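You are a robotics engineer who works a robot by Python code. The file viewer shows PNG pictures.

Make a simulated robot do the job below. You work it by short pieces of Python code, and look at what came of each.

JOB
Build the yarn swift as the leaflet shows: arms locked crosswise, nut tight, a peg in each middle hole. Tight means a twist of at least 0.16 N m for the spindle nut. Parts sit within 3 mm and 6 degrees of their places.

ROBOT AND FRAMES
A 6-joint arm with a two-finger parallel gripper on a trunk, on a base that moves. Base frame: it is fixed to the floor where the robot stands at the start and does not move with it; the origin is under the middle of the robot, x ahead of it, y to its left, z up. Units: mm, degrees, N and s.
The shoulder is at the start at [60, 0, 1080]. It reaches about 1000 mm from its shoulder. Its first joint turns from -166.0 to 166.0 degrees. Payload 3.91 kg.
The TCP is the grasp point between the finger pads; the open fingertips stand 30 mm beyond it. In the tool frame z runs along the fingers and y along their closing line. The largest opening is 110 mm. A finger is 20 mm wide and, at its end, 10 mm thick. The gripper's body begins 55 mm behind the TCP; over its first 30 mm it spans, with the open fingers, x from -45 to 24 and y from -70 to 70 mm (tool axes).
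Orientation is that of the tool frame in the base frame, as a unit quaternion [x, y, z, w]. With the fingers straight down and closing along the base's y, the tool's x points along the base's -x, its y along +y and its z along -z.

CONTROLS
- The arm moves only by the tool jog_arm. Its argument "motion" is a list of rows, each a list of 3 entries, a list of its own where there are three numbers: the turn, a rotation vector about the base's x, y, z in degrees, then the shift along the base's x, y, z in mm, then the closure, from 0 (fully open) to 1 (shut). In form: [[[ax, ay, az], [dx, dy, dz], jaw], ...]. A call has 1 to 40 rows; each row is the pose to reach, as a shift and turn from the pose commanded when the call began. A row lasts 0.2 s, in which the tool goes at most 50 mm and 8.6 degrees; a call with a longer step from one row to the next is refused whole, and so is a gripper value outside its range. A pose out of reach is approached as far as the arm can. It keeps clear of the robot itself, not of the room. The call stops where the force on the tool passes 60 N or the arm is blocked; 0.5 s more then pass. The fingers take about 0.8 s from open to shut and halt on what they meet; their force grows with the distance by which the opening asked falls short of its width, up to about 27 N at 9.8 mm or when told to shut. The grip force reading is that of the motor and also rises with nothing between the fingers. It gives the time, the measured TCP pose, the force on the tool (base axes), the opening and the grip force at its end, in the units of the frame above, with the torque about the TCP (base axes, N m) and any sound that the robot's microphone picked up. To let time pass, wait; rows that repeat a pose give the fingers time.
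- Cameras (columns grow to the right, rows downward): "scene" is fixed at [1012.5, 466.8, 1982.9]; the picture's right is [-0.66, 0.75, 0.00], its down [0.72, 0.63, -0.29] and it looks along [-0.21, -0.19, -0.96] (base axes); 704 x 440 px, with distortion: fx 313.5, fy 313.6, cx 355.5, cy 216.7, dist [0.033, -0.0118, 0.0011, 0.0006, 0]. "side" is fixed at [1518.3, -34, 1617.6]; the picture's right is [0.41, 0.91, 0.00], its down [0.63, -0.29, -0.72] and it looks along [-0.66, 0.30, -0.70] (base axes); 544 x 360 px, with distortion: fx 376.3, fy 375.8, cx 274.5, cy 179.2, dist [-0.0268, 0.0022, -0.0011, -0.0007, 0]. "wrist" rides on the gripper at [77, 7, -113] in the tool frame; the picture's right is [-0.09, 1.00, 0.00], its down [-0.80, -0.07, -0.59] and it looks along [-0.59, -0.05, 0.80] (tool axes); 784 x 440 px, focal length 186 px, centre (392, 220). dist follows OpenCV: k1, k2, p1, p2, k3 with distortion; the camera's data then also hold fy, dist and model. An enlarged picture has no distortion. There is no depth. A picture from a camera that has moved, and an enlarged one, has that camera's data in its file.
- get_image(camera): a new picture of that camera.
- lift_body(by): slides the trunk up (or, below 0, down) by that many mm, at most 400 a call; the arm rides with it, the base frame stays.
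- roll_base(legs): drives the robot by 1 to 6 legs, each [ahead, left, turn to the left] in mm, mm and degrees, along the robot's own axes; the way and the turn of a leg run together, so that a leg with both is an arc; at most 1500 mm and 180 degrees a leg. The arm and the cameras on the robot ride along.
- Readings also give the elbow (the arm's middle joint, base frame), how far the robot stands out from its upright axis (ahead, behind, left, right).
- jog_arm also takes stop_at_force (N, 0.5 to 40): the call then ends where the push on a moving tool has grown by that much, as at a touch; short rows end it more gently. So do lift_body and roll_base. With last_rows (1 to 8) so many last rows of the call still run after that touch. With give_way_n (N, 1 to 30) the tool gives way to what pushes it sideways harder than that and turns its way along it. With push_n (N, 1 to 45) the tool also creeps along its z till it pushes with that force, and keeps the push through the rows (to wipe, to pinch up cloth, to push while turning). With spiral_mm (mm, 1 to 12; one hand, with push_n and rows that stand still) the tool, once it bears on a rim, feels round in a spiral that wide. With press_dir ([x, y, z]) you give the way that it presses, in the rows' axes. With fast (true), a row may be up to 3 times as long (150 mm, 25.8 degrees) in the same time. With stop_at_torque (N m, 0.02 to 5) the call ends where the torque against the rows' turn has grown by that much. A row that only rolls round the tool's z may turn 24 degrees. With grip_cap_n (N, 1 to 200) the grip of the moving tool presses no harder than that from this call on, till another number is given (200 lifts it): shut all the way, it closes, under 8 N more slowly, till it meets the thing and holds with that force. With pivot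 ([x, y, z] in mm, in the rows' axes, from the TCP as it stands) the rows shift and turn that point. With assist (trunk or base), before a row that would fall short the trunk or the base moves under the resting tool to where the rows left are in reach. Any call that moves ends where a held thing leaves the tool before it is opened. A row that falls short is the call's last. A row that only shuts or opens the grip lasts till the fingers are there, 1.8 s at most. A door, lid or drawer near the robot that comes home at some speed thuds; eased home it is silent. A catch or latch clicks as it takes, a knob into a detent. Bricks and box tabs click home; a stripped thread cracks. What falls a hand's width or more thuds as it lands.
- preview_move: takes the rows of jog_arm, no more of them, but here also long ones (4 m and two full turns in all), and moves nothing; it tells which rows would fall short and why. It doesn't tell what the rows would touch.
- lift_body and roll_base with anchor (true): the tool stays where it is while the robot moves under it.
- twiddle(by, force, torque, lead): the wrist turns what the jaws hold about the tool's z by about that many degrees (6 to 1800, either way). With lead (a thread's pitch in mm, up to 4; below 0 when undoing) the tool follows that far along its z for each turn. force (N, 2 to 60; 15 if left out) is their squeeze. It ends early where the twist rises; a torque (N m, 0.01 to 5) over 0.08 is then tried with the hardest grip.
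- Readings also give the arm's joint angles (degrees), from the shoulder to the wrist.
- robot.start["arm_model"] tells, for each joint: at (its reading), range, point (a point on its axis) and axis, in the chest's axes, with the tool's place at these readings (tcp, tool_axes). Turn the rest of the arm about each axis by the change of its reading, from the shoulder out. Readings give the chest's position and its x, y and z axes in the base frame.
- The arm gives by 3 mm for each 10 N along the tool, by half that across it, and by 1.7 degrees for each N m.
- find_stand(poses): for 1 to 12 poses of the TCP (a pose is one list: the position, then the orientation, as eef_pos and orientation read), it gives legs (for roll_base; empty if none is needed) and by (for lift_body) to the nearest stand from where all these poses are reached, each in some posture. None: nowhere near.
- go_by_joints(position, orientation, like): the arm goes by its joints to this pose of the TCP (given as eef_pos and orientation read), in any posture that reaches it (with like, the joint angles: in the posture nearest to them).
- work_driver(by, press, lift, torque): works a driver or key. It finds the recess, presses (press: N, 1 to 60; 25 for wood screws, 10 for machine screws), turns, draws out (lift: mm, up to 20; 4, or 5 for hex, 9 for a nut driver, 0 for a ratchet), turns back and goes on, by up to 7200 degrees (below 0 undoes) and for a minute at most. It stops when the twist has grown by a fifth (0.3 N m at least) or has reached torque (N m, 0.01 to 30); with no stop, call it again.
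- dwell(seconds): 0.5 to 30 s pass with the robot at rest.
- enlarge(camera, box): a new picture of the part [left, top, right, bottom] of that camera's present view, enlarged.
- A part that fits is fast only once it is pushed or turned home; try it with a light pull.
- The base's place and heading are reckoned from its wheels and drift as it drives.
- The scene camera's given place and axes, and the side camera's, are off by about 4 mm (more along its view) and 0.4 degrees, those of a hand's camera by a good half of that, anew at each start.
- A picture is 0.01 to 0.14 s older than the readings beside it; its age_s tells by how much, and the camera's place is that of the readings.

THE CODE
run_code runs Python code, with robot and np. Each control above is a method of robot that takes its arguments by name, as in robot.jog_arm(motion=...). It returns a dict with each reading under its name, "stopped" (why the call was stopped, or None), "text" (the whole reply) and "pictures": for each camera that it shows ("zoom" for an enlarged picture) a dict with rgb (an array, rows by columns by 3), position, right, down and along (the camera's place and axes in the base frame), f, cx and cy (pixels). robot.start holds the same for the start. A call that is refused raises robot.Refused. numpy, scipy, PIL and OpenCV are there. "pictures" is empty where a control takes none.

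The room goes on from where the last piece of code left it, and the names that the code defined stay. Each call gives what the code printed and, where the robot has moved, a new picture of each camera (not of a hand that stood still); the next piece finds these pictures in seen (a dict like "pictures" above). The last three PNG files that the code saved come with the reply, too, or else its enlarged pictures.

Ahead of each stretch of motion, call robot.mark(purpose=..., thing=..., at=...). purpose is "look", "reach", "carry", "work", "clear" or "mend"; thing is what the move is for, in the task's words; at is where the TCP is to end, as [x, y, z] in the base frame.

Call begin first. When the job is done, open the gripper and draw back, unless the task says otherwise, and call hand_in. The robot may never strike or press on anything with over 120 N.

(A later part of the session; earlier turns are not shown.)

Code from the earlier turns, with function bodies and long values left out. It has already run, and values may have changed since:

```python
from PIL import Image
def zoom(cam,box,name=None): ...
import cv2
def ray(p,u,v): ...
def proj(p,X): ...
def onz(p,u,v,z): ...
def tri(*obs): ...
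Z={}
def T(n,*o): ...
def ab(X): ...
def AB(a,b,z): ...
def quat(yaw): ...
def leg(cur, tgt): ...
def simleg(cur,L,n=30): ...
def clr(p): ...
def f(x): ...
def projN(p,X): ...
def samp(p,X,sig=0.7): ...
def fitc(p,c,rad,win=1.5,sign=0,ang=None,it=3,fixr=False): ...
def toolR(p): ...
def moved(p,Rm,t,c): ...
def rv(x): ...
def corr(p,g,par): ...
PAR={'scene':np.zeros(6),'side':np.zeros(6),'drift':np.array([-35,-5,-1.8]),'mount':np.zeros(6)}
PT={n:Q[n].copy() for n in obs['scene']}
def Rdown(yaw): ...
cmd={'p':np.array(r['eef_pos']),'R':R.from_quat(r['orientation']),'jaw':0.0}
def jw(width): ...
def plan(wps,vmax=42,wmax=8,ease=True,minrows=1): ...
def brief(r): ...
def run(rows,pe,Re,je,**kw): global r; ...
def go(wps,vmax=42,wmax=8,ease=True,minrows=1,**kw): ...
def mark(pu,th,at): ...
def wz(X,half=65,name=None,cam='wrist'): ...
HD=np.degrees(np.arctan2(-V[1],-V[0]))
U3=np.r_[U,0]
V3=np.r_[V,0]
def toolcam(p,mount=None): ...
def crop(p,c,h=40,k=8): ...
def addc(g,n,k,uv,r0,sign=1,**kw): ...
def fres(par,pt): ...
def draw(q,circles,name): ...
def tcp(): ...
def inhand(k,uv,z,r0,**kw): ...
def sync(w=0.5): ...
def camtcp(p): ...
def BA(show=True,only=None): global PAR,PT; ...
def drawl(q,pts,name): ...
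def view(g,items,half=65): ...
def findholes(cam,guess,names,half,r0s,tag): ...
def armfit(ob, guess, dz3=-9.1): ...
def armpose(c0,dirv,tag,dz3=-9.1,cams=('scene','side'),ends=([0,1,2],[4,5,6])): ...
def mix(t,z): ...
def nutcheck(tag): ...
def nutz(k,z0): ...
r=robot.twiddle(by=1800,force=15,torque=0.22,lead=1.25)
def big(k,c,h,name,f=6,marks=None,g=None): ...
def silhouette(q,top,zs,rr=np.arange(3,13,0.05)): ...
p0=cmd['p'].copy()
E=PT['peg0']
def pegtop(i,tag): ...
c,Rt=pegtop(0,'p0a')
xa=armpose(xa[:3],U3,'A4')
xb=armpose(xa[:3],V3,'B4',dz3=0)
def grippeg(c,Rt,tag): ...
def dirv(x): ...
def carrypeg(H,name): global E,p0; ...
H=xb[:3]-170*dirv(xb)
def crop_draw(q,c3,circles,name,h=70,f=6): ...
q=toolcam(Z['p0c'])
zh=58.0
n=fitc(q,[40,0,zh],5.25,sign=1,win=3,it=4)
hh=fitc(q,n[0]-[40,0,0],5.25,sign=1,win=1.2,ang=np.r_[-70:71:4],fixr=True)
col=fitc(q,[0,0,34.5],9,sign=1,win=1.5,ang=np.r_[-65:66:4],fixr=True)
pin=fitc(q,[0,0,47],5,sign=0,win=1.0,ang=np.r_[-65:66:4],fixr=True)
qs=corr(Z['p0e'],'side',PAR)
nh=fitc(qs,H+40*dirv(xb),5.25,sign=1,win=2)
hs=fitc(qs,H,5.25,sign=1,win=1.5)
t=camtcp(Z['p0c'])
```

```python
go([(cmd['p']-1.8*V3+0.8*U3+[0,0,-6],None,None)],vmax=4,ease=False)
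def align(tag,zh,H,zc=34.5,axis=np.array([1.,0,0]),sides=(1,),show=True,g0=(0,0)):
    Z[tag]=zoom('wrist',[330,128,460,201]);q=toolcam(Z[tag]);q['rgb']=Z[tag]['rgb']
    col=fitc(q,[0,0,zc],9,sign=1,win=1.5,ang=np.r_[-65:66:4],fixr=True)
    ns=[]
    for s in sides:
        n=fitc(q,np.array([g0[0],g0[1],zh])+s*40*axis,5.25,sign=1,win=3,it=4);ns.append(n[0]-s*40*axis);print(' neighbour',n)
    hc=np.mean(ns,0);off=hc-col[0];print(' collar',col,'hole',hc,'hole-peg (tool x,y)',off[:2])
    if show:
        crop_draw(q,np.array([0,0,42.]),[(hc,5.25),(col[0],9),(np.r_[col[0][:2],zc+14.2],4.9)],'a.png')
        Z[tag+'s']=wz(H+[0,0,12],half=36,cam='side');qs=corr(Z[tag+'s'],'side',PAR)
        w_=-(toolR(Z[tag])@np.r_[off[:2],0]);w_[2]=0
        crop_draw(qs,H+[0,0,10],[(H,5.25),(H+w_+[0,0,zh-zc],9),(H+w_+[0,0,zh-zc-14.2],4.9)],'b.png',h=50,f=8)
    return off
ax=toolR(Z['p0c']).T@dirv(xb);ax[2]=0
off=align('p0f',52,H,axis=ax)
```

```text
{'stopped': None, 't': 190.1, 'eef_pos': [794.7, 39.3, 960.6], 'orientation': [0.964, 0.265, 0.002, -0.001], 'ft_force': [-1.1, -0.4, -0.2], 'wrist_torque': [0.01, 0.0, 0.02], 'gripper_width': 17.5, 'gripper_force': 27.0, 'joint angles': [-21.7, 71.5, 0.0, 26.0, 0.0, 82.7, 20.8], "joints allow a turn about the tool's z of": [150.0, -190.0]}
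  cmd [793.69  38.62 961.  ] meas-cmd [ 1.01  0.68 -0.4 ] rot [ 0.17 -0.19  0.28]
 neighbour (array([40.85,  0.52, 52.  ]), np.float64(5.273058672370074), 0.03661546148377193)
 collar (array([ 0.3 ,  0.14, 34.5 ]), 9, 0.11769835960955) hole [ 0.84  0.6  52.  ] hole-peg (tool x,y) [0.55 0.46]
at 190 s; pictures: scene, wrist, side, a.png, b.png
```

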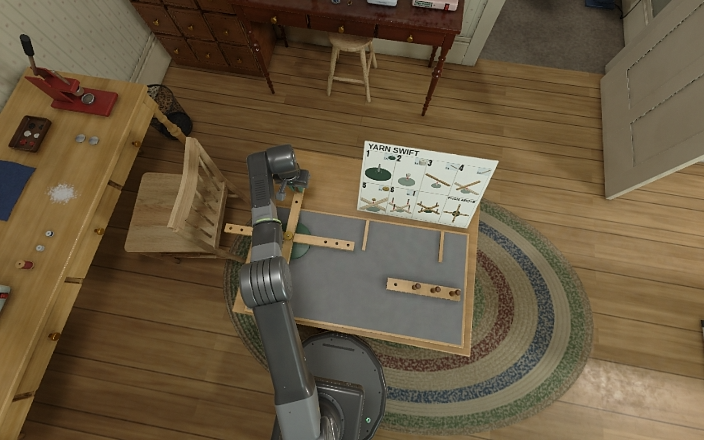

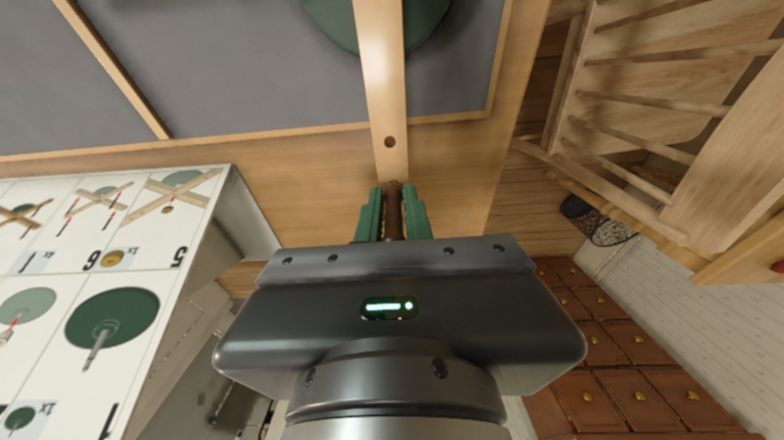

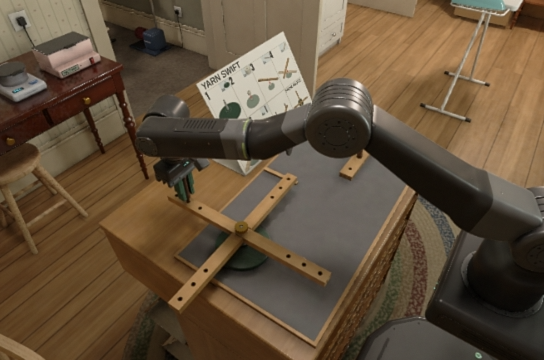

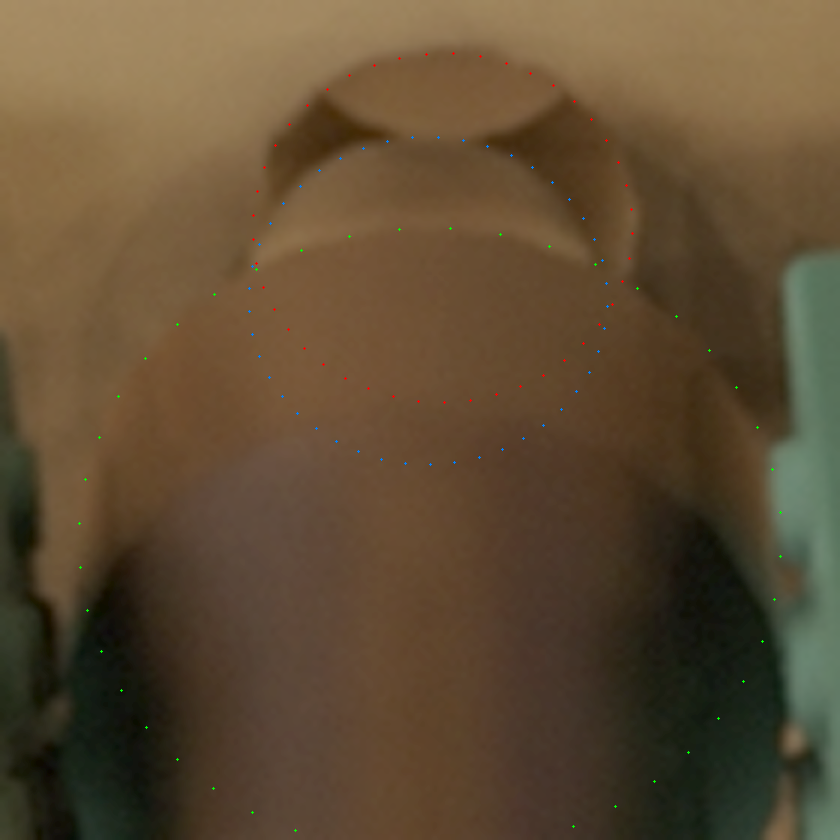

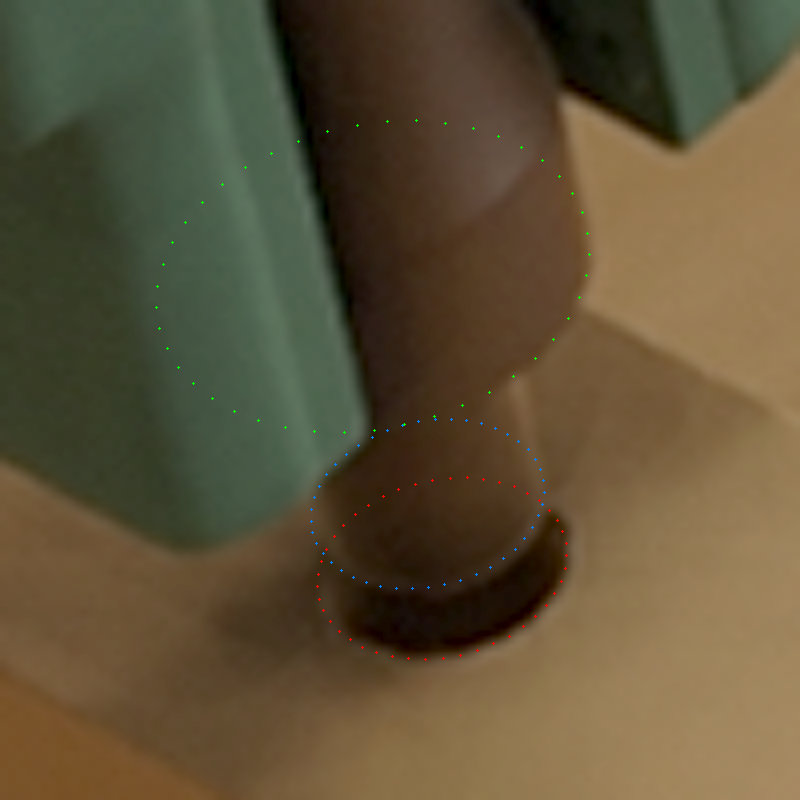

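```python
def insert(off,depth,tag,H):
    d=0.7*(cmd['R'].apply(np.r_[off[:2],0]));d[2]=0
    tgt=cmd['p']+d
    go([(tgt+[0,0,-1.5],None,None),(tgt+[0,0,-depth],None,None)],vmax=2.2,ease=False,stop_at_force=3.5)
    print(tcp()[0])
    Z[tag]=zoom('wrist',[330,128,460,201],'a.png');Z[tag+'s']=wz(H+[0,0,12],half=36,cam='side',name='b.png')
insert(off,18.3,'p0g',H)
```

```text
{'stopped': None, 't': 192.2, 'eef_pos': [794.8, 37.6, 942.7], 'orientation': [0.964, 0.265, 0.002, -0.001], 'ft_force': [0.0, 0.2, -0.3], 'wrist_torque': [0.05, -0.03, 0.02], 'gripper_width': 17.5, 'gripper_force': 27.1, 'joint angles': [-21.8, 72.5, 0.0, 26.6, 0.0, 81.0, 20.9], "joints allow a turn about the tool's z of": [150.0, -190.0]}
  cmd [794.18  38.53 942.7 ] meas-cmd [ 0.62 -0.93  0.  ] rot [ 0.17 -0.19  0.28]
[794.93  37.73 944.57]
at 192 s; pictures: scene, wrist, side, a.png, b.png
```

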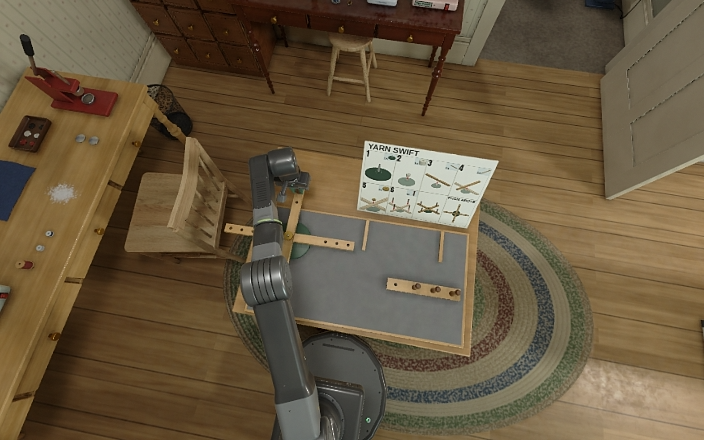

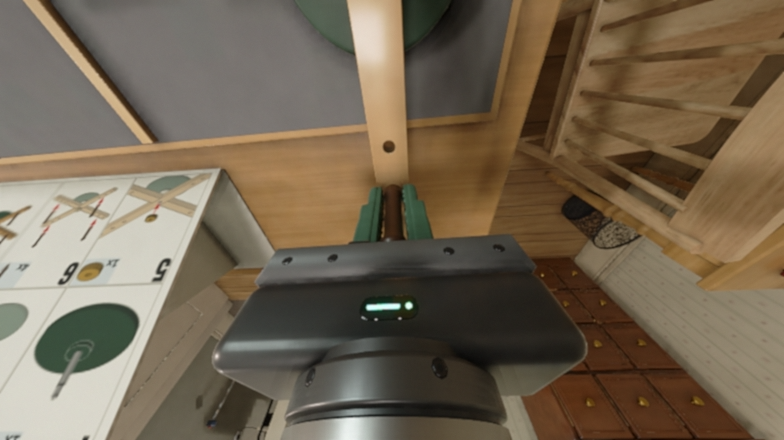

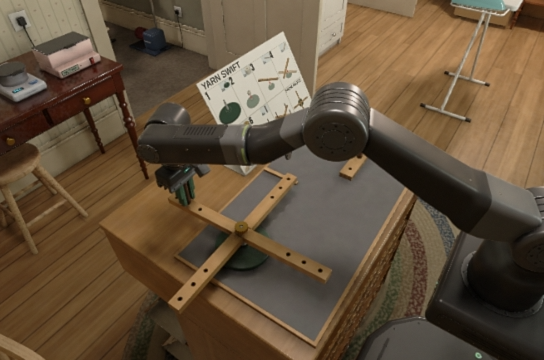

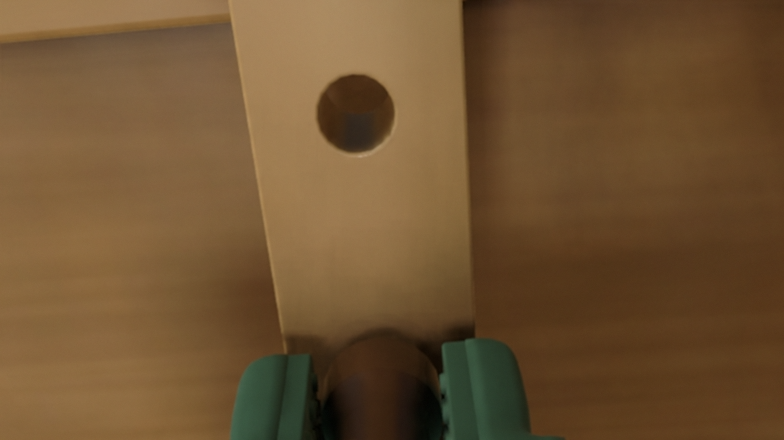

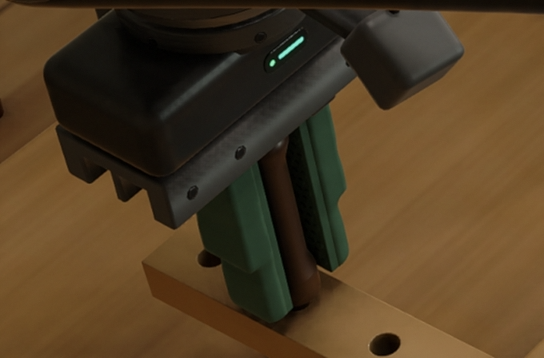

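```python
qs=corr(Z['p0gs'],'side',PAR)
c=fitc(qs,onz(qs,385,345,904),5.25,sign=1,win=1.5)[0]
o,d=ray(qs,*projN(qs,c));nh=H+40*dirv(xb);t=((nh[:2]-o[:2])@d[:2])/(d[:2]@d[:2]);print('near hole',o+t*d,nh)
q=toolcam(Z['p0g']);q['rgb']=Z['p0g']['rgb']
for z in (35,38,41): print(fitc(q,onz(q,356,114,z),5.25,sign=1))
crop_draw(qs,H+[0,0,3],[(H,5.25),(H,9)],'a.png',h=50,f=8)
for cam in('side',):
    k='tmp';Z[k]=wz(xb[:3]+170*dirv(xb),half=48,cam=cam);q=corr(Z[k],cam,PAR)
    for o_ in (130,170,210):
        g=xb[:3]+o_*dirv(xb);c,rad,e=fitc(q,g+[0,0,o_*0.035],5.25,sign=1,win=3,it=4);o,d=ray(q,*projN(q,c));t=((g[:2]-o[:2])@d[:2])/(d[:2]@d[:2]);print(o+t*d-g,rad,e)
```

```text
near hole [829.91  58.87 904.33] [829.99  59.34 908.76]
(array([41.42,  0.  , 35.  ]), np.float64(5.076180742241086), 0.049506653325846806)
(array([40.63, -0.12, 38.  ]), np.float64(5.174654212585491), 0.051431770232555074)
(array([39.84, -0.24, 41.  ]), np.float64(5.2748153187370725), 0.05241267977650477)
[-0.28 -0.49  7.29] 5.186489240423801 0.063668435065523
[-0.34 -0.5   9.19] 5.1740786550211295 0.06947252644710433
[-0.46 -0.59 11.04] 5.214377229548484 0.05418098771808699
at 192 s; pictures: a.png
```

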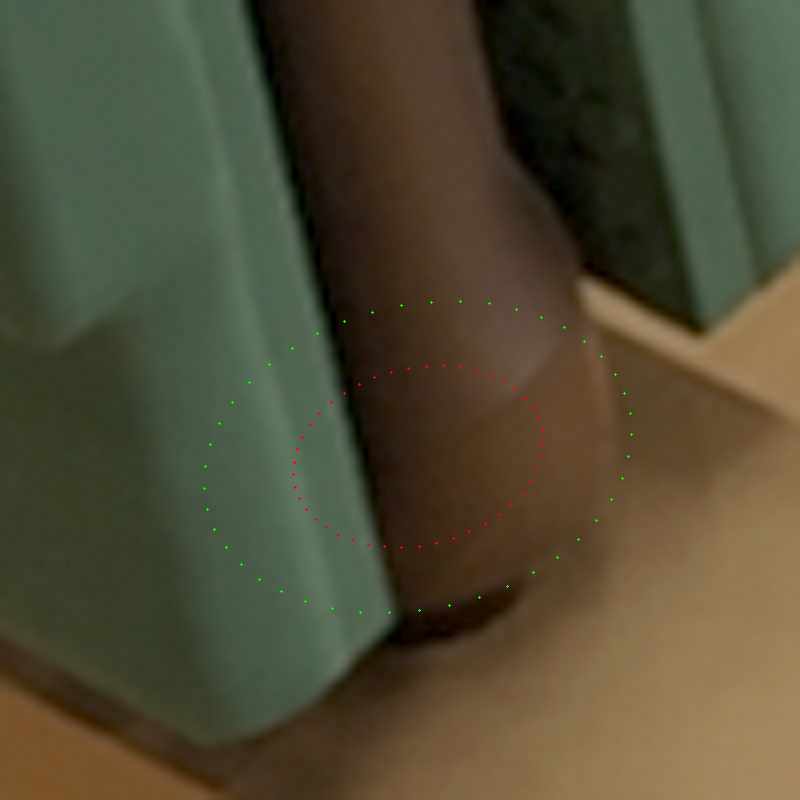

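```python
mark("clear","first peg",cmd['p']+[0,0,85])
run([[[0,0,0],[0,0,0],jw(36)]],cmd['p'],cmd['R'],jw(36))
def after(tag,H):
    Z[tag]=zoom('wrist',[330,128,460,201],'a.png');Z[tag+'s']=wz(H+[0,0,12],half=36,cam='side',name='b.png')
def dips(x,ends=(1,),tag='tmp'):
    for s in ends:
        k=tag;Z[k]=wz(x[:3]+s*170*dirv(x),half=48,cam='side');q=corr(Z[k],'side',PAR)
        for o_ in (130,170,210):
            g=x[:3]+s*o_*dirv(x);c,rad,e=fitc(q,g,5.25,sign=1,win=4,it=5);o,d=ray(q,*projN(q,c))
            # slide along the view ray to the nominal radius from the spindle
            ts=np.linspace(700,1300,6001);Xs=o+ts[:,None]*d;near=np.abs(Xs[:,2]-g[2])<15
            j=np.argmin(np.abs(np.linalg.norm(Xs[:,:2]-x[:2],axis=1)-o_)+1e3*~near);print(s*o_,Xs[j]-g,round(rad,2),round(e,2))
dips(xb);after('p0h',H)
```

```text
{'stopped': None, 't': 193.0, 'eef_pos': [794.6, 38.1, 942.4], 'orientation': [0.964, 0.266, 0.0, -0.001], 'ft_force': [0.1, 0.1, 0.5], 'mean force': [-0.08, 0.01, -0.14], 'wrist_torque': [-0.02, 0.04, -0.01], 'gripper_width': 35.7, 'gripper_force': 0.0, 'joint angles': [-21.8, 72.4, 0.0, 27.0, -0.1, 80.5, 20.9], "joints allow a turn about the tool's z of": [150.0, -190.0]}
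  cmd [794.18  38.53 942.7 ] meas-cmd [ 0.42 -0.43 -0.3 ] rot [0.11 0.03 0.39]
130 [ 0.17 -0.3   1.46] 5.21 0.06
170 [ 0.19 -0.34  1.73] 5.22 0.07
210 [ 0.37 -0.62  2.52] 5.23 0.05
at 193 s; pictures: scene, wrist, side, a.png, b.png
```

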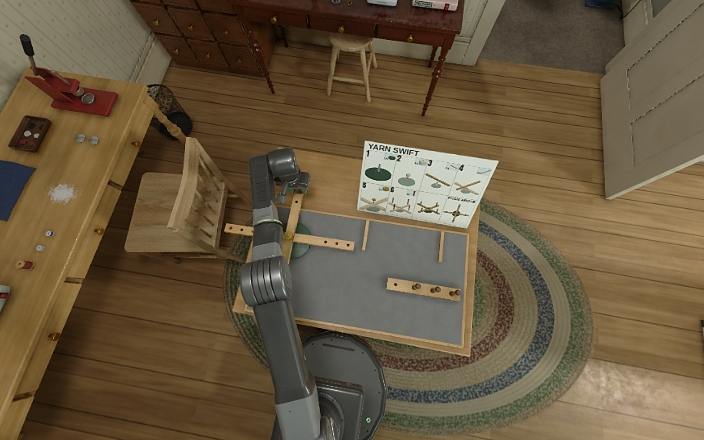

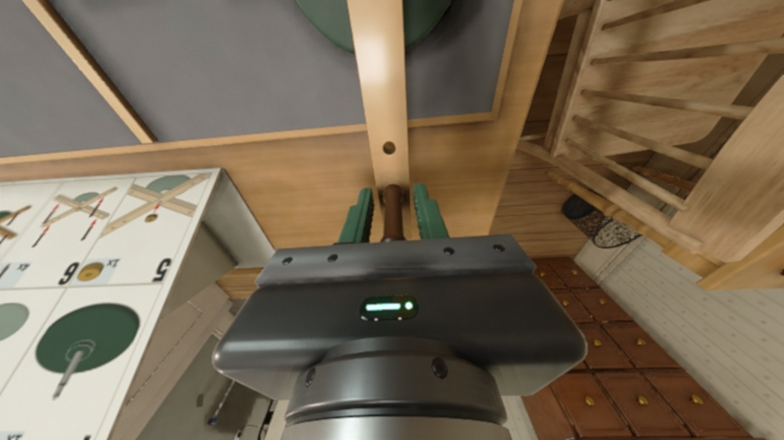

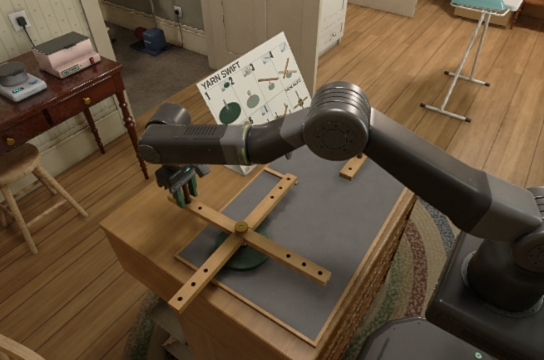

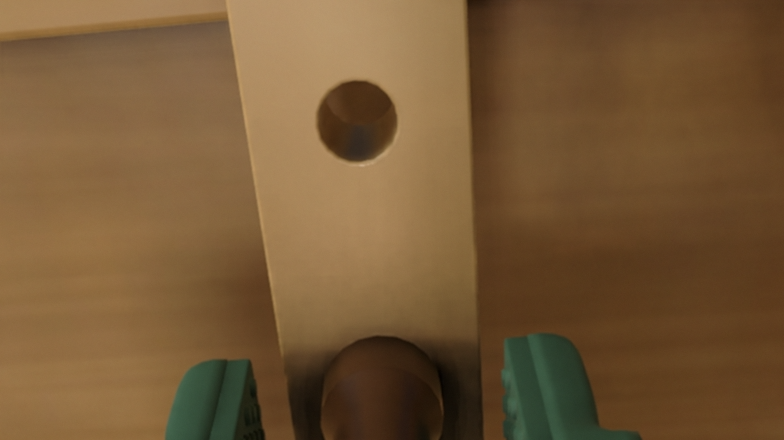

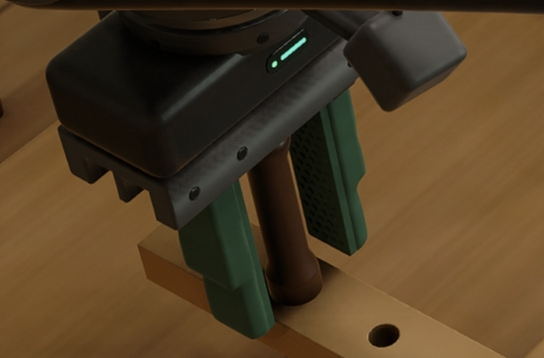

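```python
def topeg(i,name):
    global p0,E
    p0=cmd['p'].copy();E=PT['peg%d'%i]
    mark("reach",name,[E[0],E[1],893.5])
    go([(np.r_[p0[:2],1024],None,None),(mix(0.1,1036),None,jw(38)),(mix(0.93,997),Rdown(HD),jw(40)),(mix(1,978),None,None)])
topeg(1,"second peg")
c,Rt=pegtop(1,'p1a')
xa=armpose(xa[:3],dirv(xa),'A5');xb=armpose(xb[:3],dirv(xb),'B5',dz3=0)
Z['p0i']=wz(H+[0,0,30],half=45,cam='side',name='b.png')
```

```text
{'stopped': None, 't': 197.8, 'eef_pos': [798.2, 571.4, 977.8], 'orientation': [0.964, 0.266, -0.001, 0.0], 'ft_force': [-0.2, 0.0, 0.1], 'wrist_torque': [0.01, -0.02, 0.01], 'gripper_width': 39.8, 'gripper_force': 0.0, 'joint angles': [21.4, 40.8, 0.0, 85.5, -0.1, 53.5, -22.4], "joints allow a turn about the tool's z of": [190.0, -150.0]}
  cmd [795.22 572.21 978.  ] meas-cmd [ 2.98 -0.81 -0.2 ] rot [-0.03  0.11  0.39]
guess [-1.81 -2.21 41.47] top [-1.8  -3.43 41.47] 5.92 0.04
scene 0 [1049.4   -53.7   908.69] 5.27 0.07 True
scene 1 [1028.83  -19.45  908.69] 5.27 0.058 True
scene 2 [1008.29   14.79  908.69] 5.25 0.066 True
scene 4 [874.69 237.46 908.69] 5.29 0.043 True
scene 5 [854.06 271.76 908.69] 5.3 0.07 True
scene 6 [833.53 305.97 908.69] 5.31 0.051 True
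side 0 [1049.25  -53.73  908.69] 5.28 0.101 True
side 1 [1028.63  -19.49  908.69] 5.2 0.07 True
side 2 [1008.14   14.85  908.69] 5.22 0.04 True
side 4 [874.36 237.62 908.69] 5.15 0.066 True
side 5 [853.76 271.92 908.69] 5.12 0.076 True
side 6 [833.33 306.13 908.69] 5.1 0.059 True
fit [941.39 126.19 908.78 120.97  -0.01] 0.3511655251937577
scene 0 [761.74  17.85 908.76] 5.25 0.062 True
scene 1 [795.95  38.54 908.76] 8.95 0.172 False
scene 2 [830.19  58.93 908.76] 5.25 0.067 True
scene 4 [1052.73  192.59  908.76] 5.29 0.047 True
scene 5 [1086.95  213.24  908.76] 5.23 0.053 True
scene 6 [1121.29  233.87  908.76] 5.25 0.067 True
side 0 [761.41  17.77 908.76] 5.13 0.07 True
side 1 [794.21  38.44 908.76] 9.96 0.341 False
side 2 [829.88  58.93 908.76] 5.15 0.066 True
side 4 [1052.57  192.7   908.76] 5.19 0.051 True
side 5 [1086.83  213.33  908.76] 5.2 0.068 True
side 6 [1121.05  233.91  908.76] 5.2 0.04 True
fit [941.31 125.77 908.8   30.99   0.08] 0.34917458204648877
at 198 s; pictures: scene, wrist, side, a.png, b.png
```

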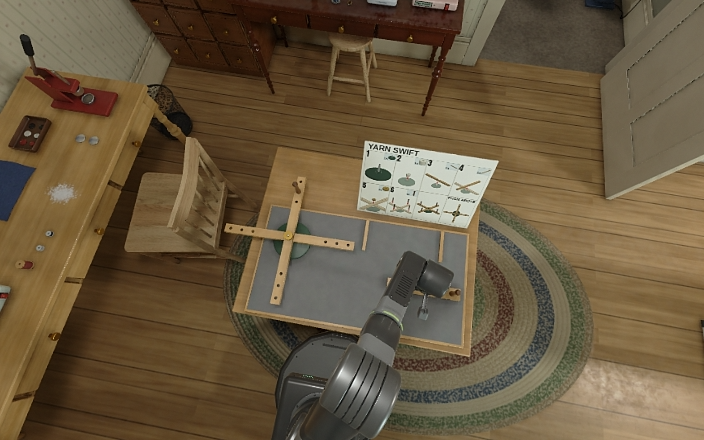

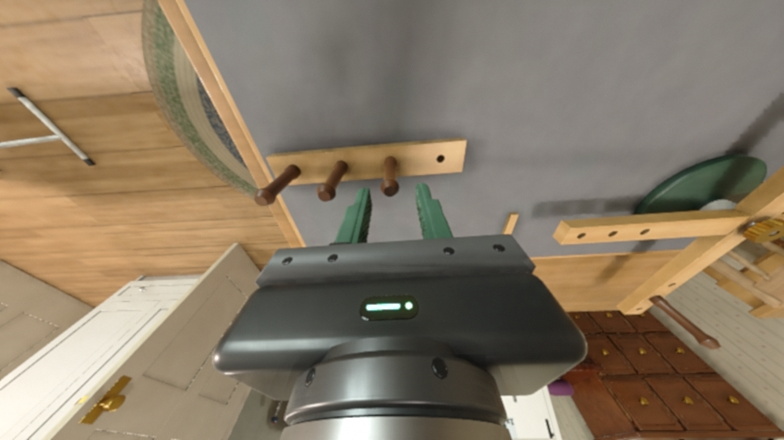

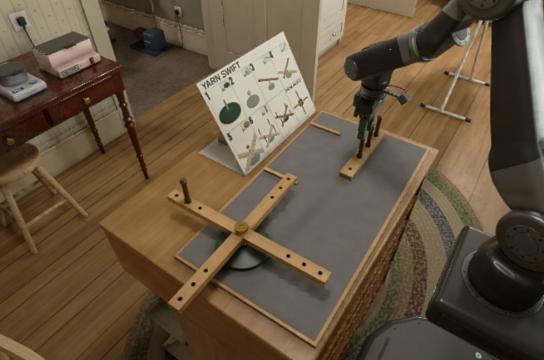

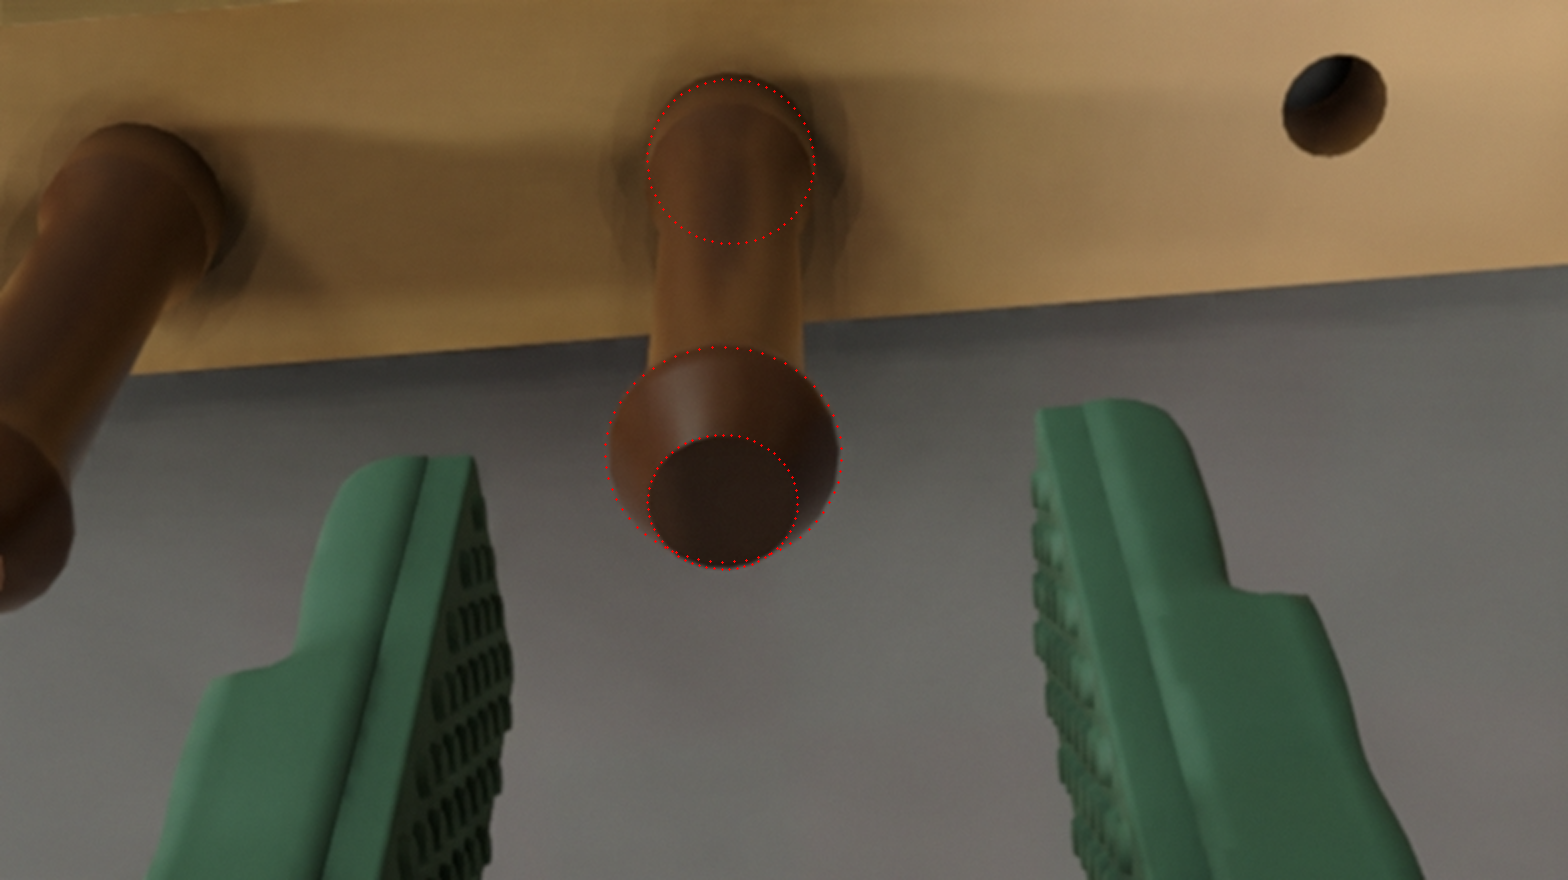

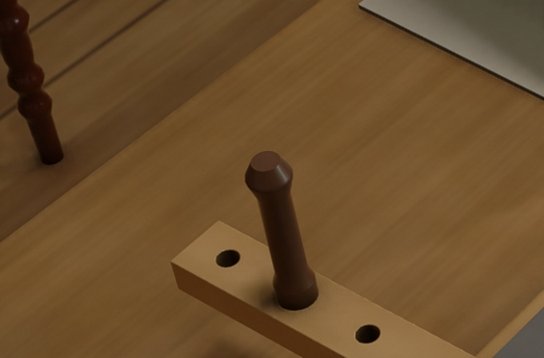

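```python
def grippeg(c,Rt,tag):
    d=Rt@np.array([c[0]+0.2,c[1]*0.8,0]);d[2]=0
    dz=-(c[2]+44.0)
    go([(cmd['p']+d+[0,0,-14],None,None),(cmd['p']+d+[0,0,dz],None,jw(32))],vmax=26)
    Z[tag]=zoom('wrist',[330,165,460,238]);q=toolcam(Z[tag]);q['rgb']=Z[tag]['rgb']
    col=fitc(q,[0,0,34.5],9,sign=1,win=2.5,it=4,ang=np.r_[-75:76:4],fixr=True);print('collar',col)
    e=np.clip(col[0][1],-2,2) if col[2]<0.15 and abs(col[0][1])>0.4 else 0
    d=Rt@np.array([0,0.8*e,0]);d[2]=0
    run([[[0,0,0],d.tolist(),1.0]],cmd['p']+d,cmd['R'],1.0)
grippeg(c,Rt,'p1b')
if 15<r['gripper_width']<20:
    H=xb[:3]+170*dirv(xb)
    carrypeg(H,"second peg")
    t=(tcp()[0]+np.array(r['eef_pos']))/2;zh=t[2]-H[2];print(t,H,zh)
    ax=tcp()[1].inv().apply(dirv(xb));ax[2]=0
    off=align('p1c',zh,H,axis=ax)
```

```text
{'stopped': None, 't': 199.2, 'eef_pos': [793.9, 571.8, 891.9], 'orientation': [0.964, 0.265, 0.002, 0.0], 'ft_force': [1.0, 0.6, 0.4], 'wrist_torque': [-0.02, 0.0, 0.0], 'gripper_width': 32.7, 'gripper_force': 0.0, 'joint angles': [21.6, 50.1, 0.0, 86.4, 0.0, 43.6, -22.6], "joints allow a turn about the tool's z of": [190.0, -150.0]}
  cmd [792.44 573.75 892.53] meas-cmd [ 1.46 -1.95 -0.63] rot [ 0.06 -0.22  0.28]
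collar (array([ 1.6 ,  0.02, 34.5 ]), 9, 0.06791273863580383)
{'stopped': None, 't': 200.0, 'eef_pos': [794.3, 571.9, 892.2], 'orientation': [0.964, 0.265, 0.002, 0.0], 'ft_force': [-0.4, -0.5, 0.0], 'mean force': [0.18, -0.03, -0.15], 'wrist_torque': [-0.01, 0.02, 0.0], 'gripper_width': 17.9, 'gripper_force': 27.4, 'joint angles': [21.6, 50.1, 0.0, 86.4, 0.1, 43.7, -22.6], "joints allow a turn about the tool's z of": [190.0, -150.0]}
  cmd [792.44 573.75 892.53] meas-cmd [ 1.86 -1.85 -0.33] rot [ 0.06 -0.22  0.28]
every row is in reach
{'stopped': None, 't': 204.4, 'eef_pos': [1088.0, 212.9, 968.7], 'orientation': [0.964, 0.265, 0.0, 0.0], 'ft_force': [-0.1, -0.5, 0.2], 'wrist_torque': [-0.01, 0.01, -0.03], 'gripper_width': 17.9, 'gripper_force': 27.0, 'joint angles': [-38.0, 34.5, 0.0, 100.2, 0.1, 45.3, 37.0], "joints allow a turn about the tool's z of": [130.0, -210.0]}
  cmd [1087.05  213.31  967.  ] meas-cmd [ 0.95 -0.41  1.7 ] rot [0.   0.   0.28]
[1087.92  212.8   968.4 ] [1087.05  213.31  908.8 ] 59.60474059915839
 neighbour (array([39.04, -1.11, 59.6 ]), np.float64(5.3333382500362285), 0.04292756367923012)
 collar (array([ 1.26,  0.09, 34.5 ]), 9, 0.04493059221980822) hole [-0.96 -0.87 59.6 ] hole-peg (tool x,y) [-2.22 -0.95]
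at 204 s; pictures: scene, wrist, side, a.png, b.png
```

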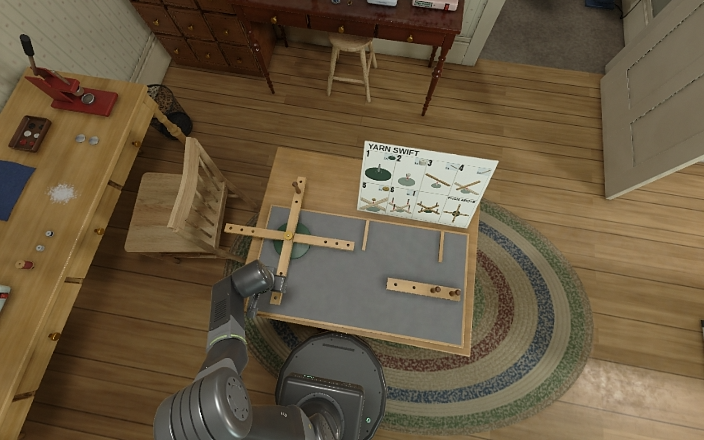

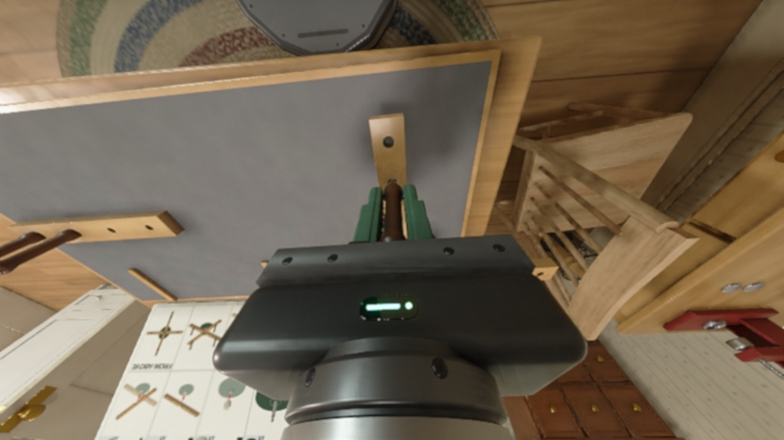

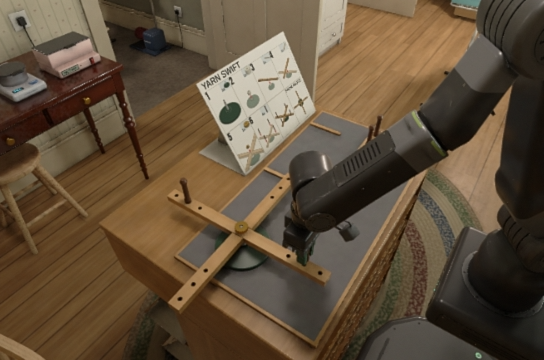

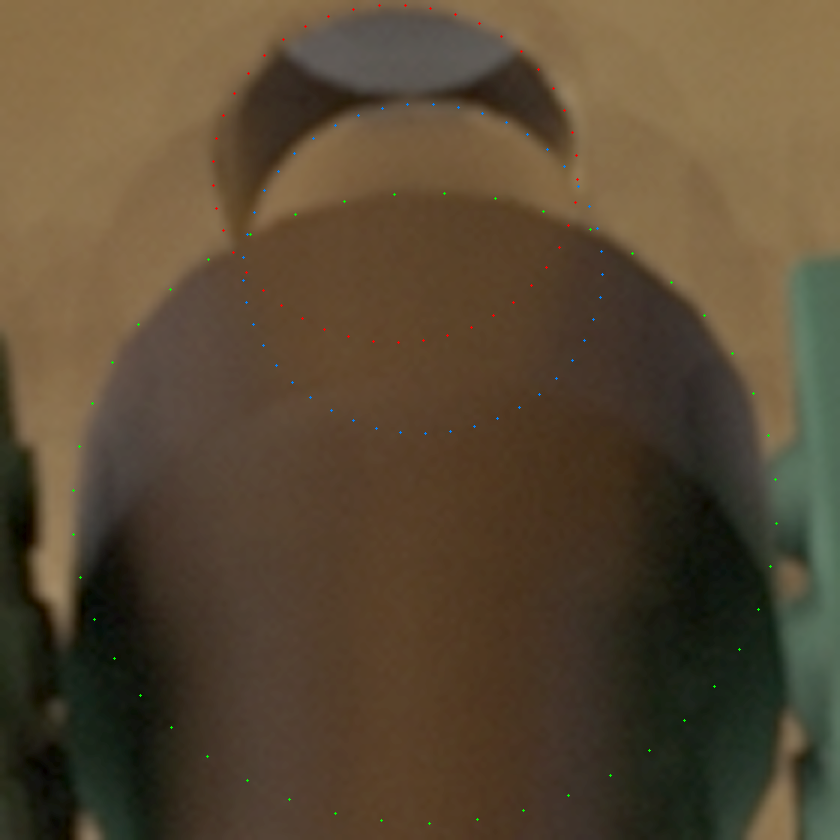

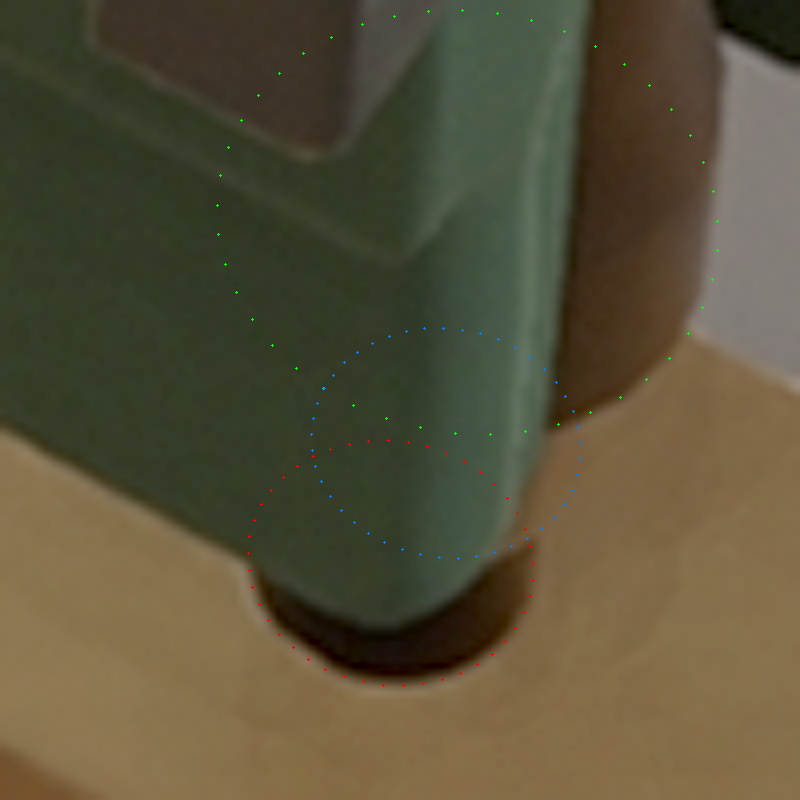

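```python
go([(cmd['p']-1.7*V3+0.8*U3+[0,0,-7],None,None)],vmax=4,ease=False)
zh-=7
off=align('p1d',zh,H,axis=ax)
```

```text
{'stopped': None, 't': 205.2, 'eef_pos': [1084.1, 214.0, 960.0], 'orientation': [0.964, 0.265, 0.0, -0.001], 'ft_force': [-0.7, 0.0, -0.2], 'wrist_torque': [-0.01, 0.02, 0.02], 'gripper_width': 17.9, 'gripper_force': 26.6, 'joint angles': [-37.6, 35.6, 0.0, 100.3, 0.1, 44.3, 36.6], "joints allow a turn about the tool's z of": [130.0, -210.0]}
  cmd [1085.18  213.14  960.  ] meas-cmd [-1.08  0.86  0.  ] rot [0.11 0.03 0.28]
 neighbour (array([41.38,  0.38, 52.6 ]), np.float64(5.388403129724306), 0.038541738477709586)
 collar (array([ 1.26,  0.09, 34.5 ]), 9, 0.05878457828359629) hole [ 1.38  0.62 52.6 ] hole-peg (tool x,y) [0.12 0.53]
at 205 s; pictures: scene, wrist, side, a.png, b.png
```

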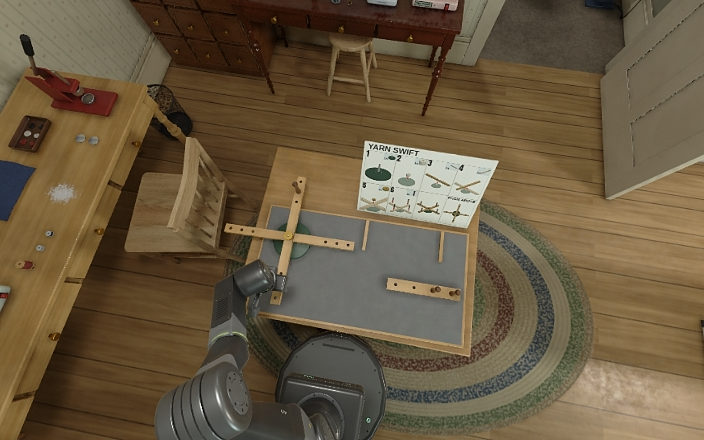

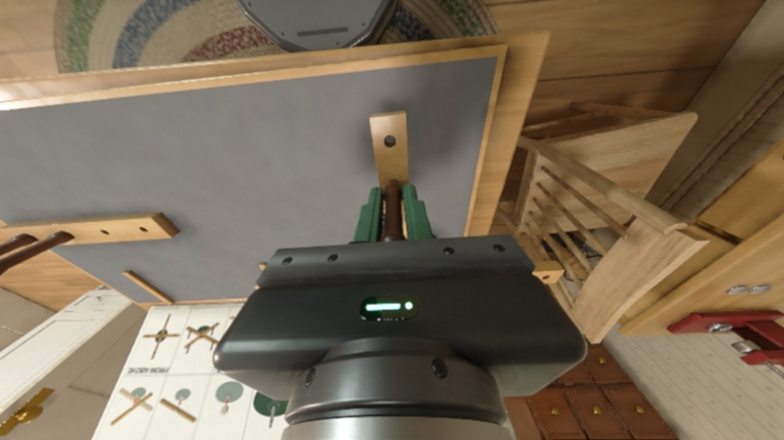

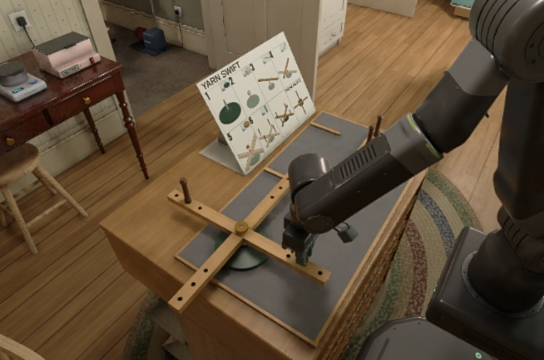

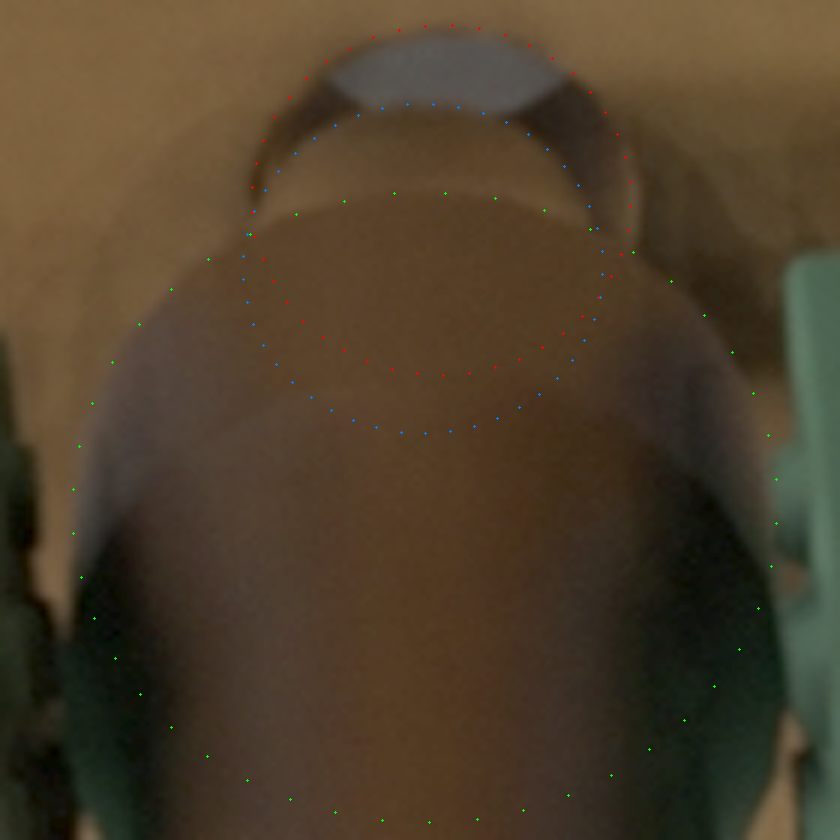

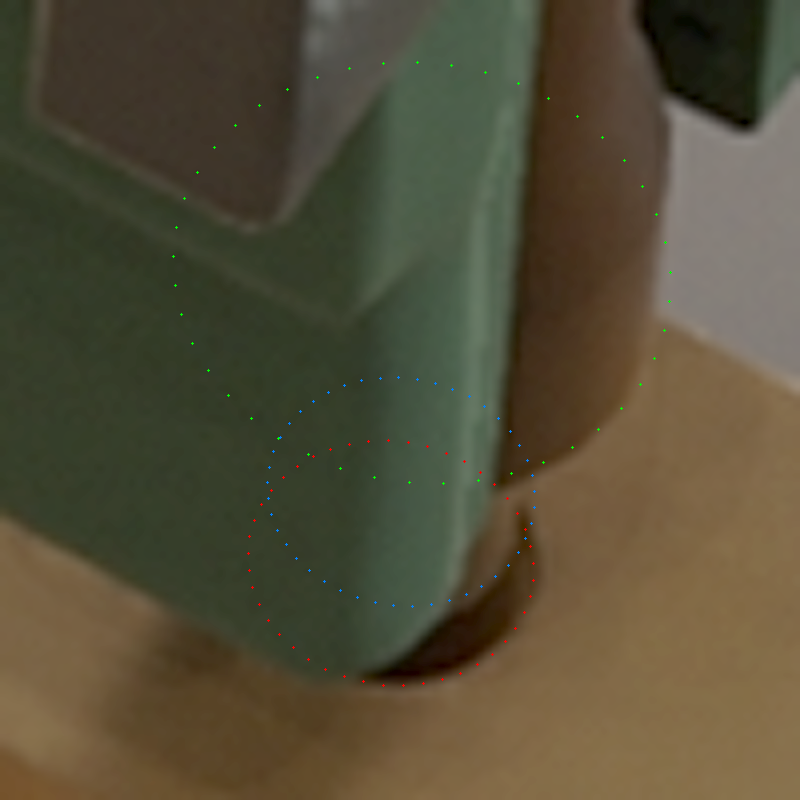

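```python
insert(np.array([0.55,0.53]),17.3,'p1g',H)
dips(xb,ends=(-1,))
Image.fromarray(Z['p1g']['rgb']).save('a.png');Image.fromarray(Z['p1gs']['rgb']).save('b.png')
```

```text
{'stopped': None, 't': 207.2, 'eef_pos': [1085.6, 212.0, 943.9], 'orientation': [0.964, 0.265, 0.0, -0.001], 'ft_force': [0.9, 0.0, -0.2], 'wrist_torque': [0.01, -0.01, -0.02], 'gripper_width': 17.9, 'gripper_force': 27.0, 'joint angles': [-37.7, 37.6, 0.0, 100.9, 0.0, 41.6, 36.8], "joints allow a turn about the tool's z of": [130.0, -210.0]}
  cmd [1085.7   213.01  942.7 ] meas-cmd [-0.1  -1.01  1.2 ] rot [0.11 0.03 0.28]
[1085.7   212.24  943.46]
-130 [-0.21  0.32  0.67] 5.17 0.07
-170 [-0.08  0.09  2.43] 9.91 0.32
-210 [-0.16  0.25  1.3 ] 5.18 0.07
at 207 s; pictures: scene, wrist, side, a.png, b.png
```

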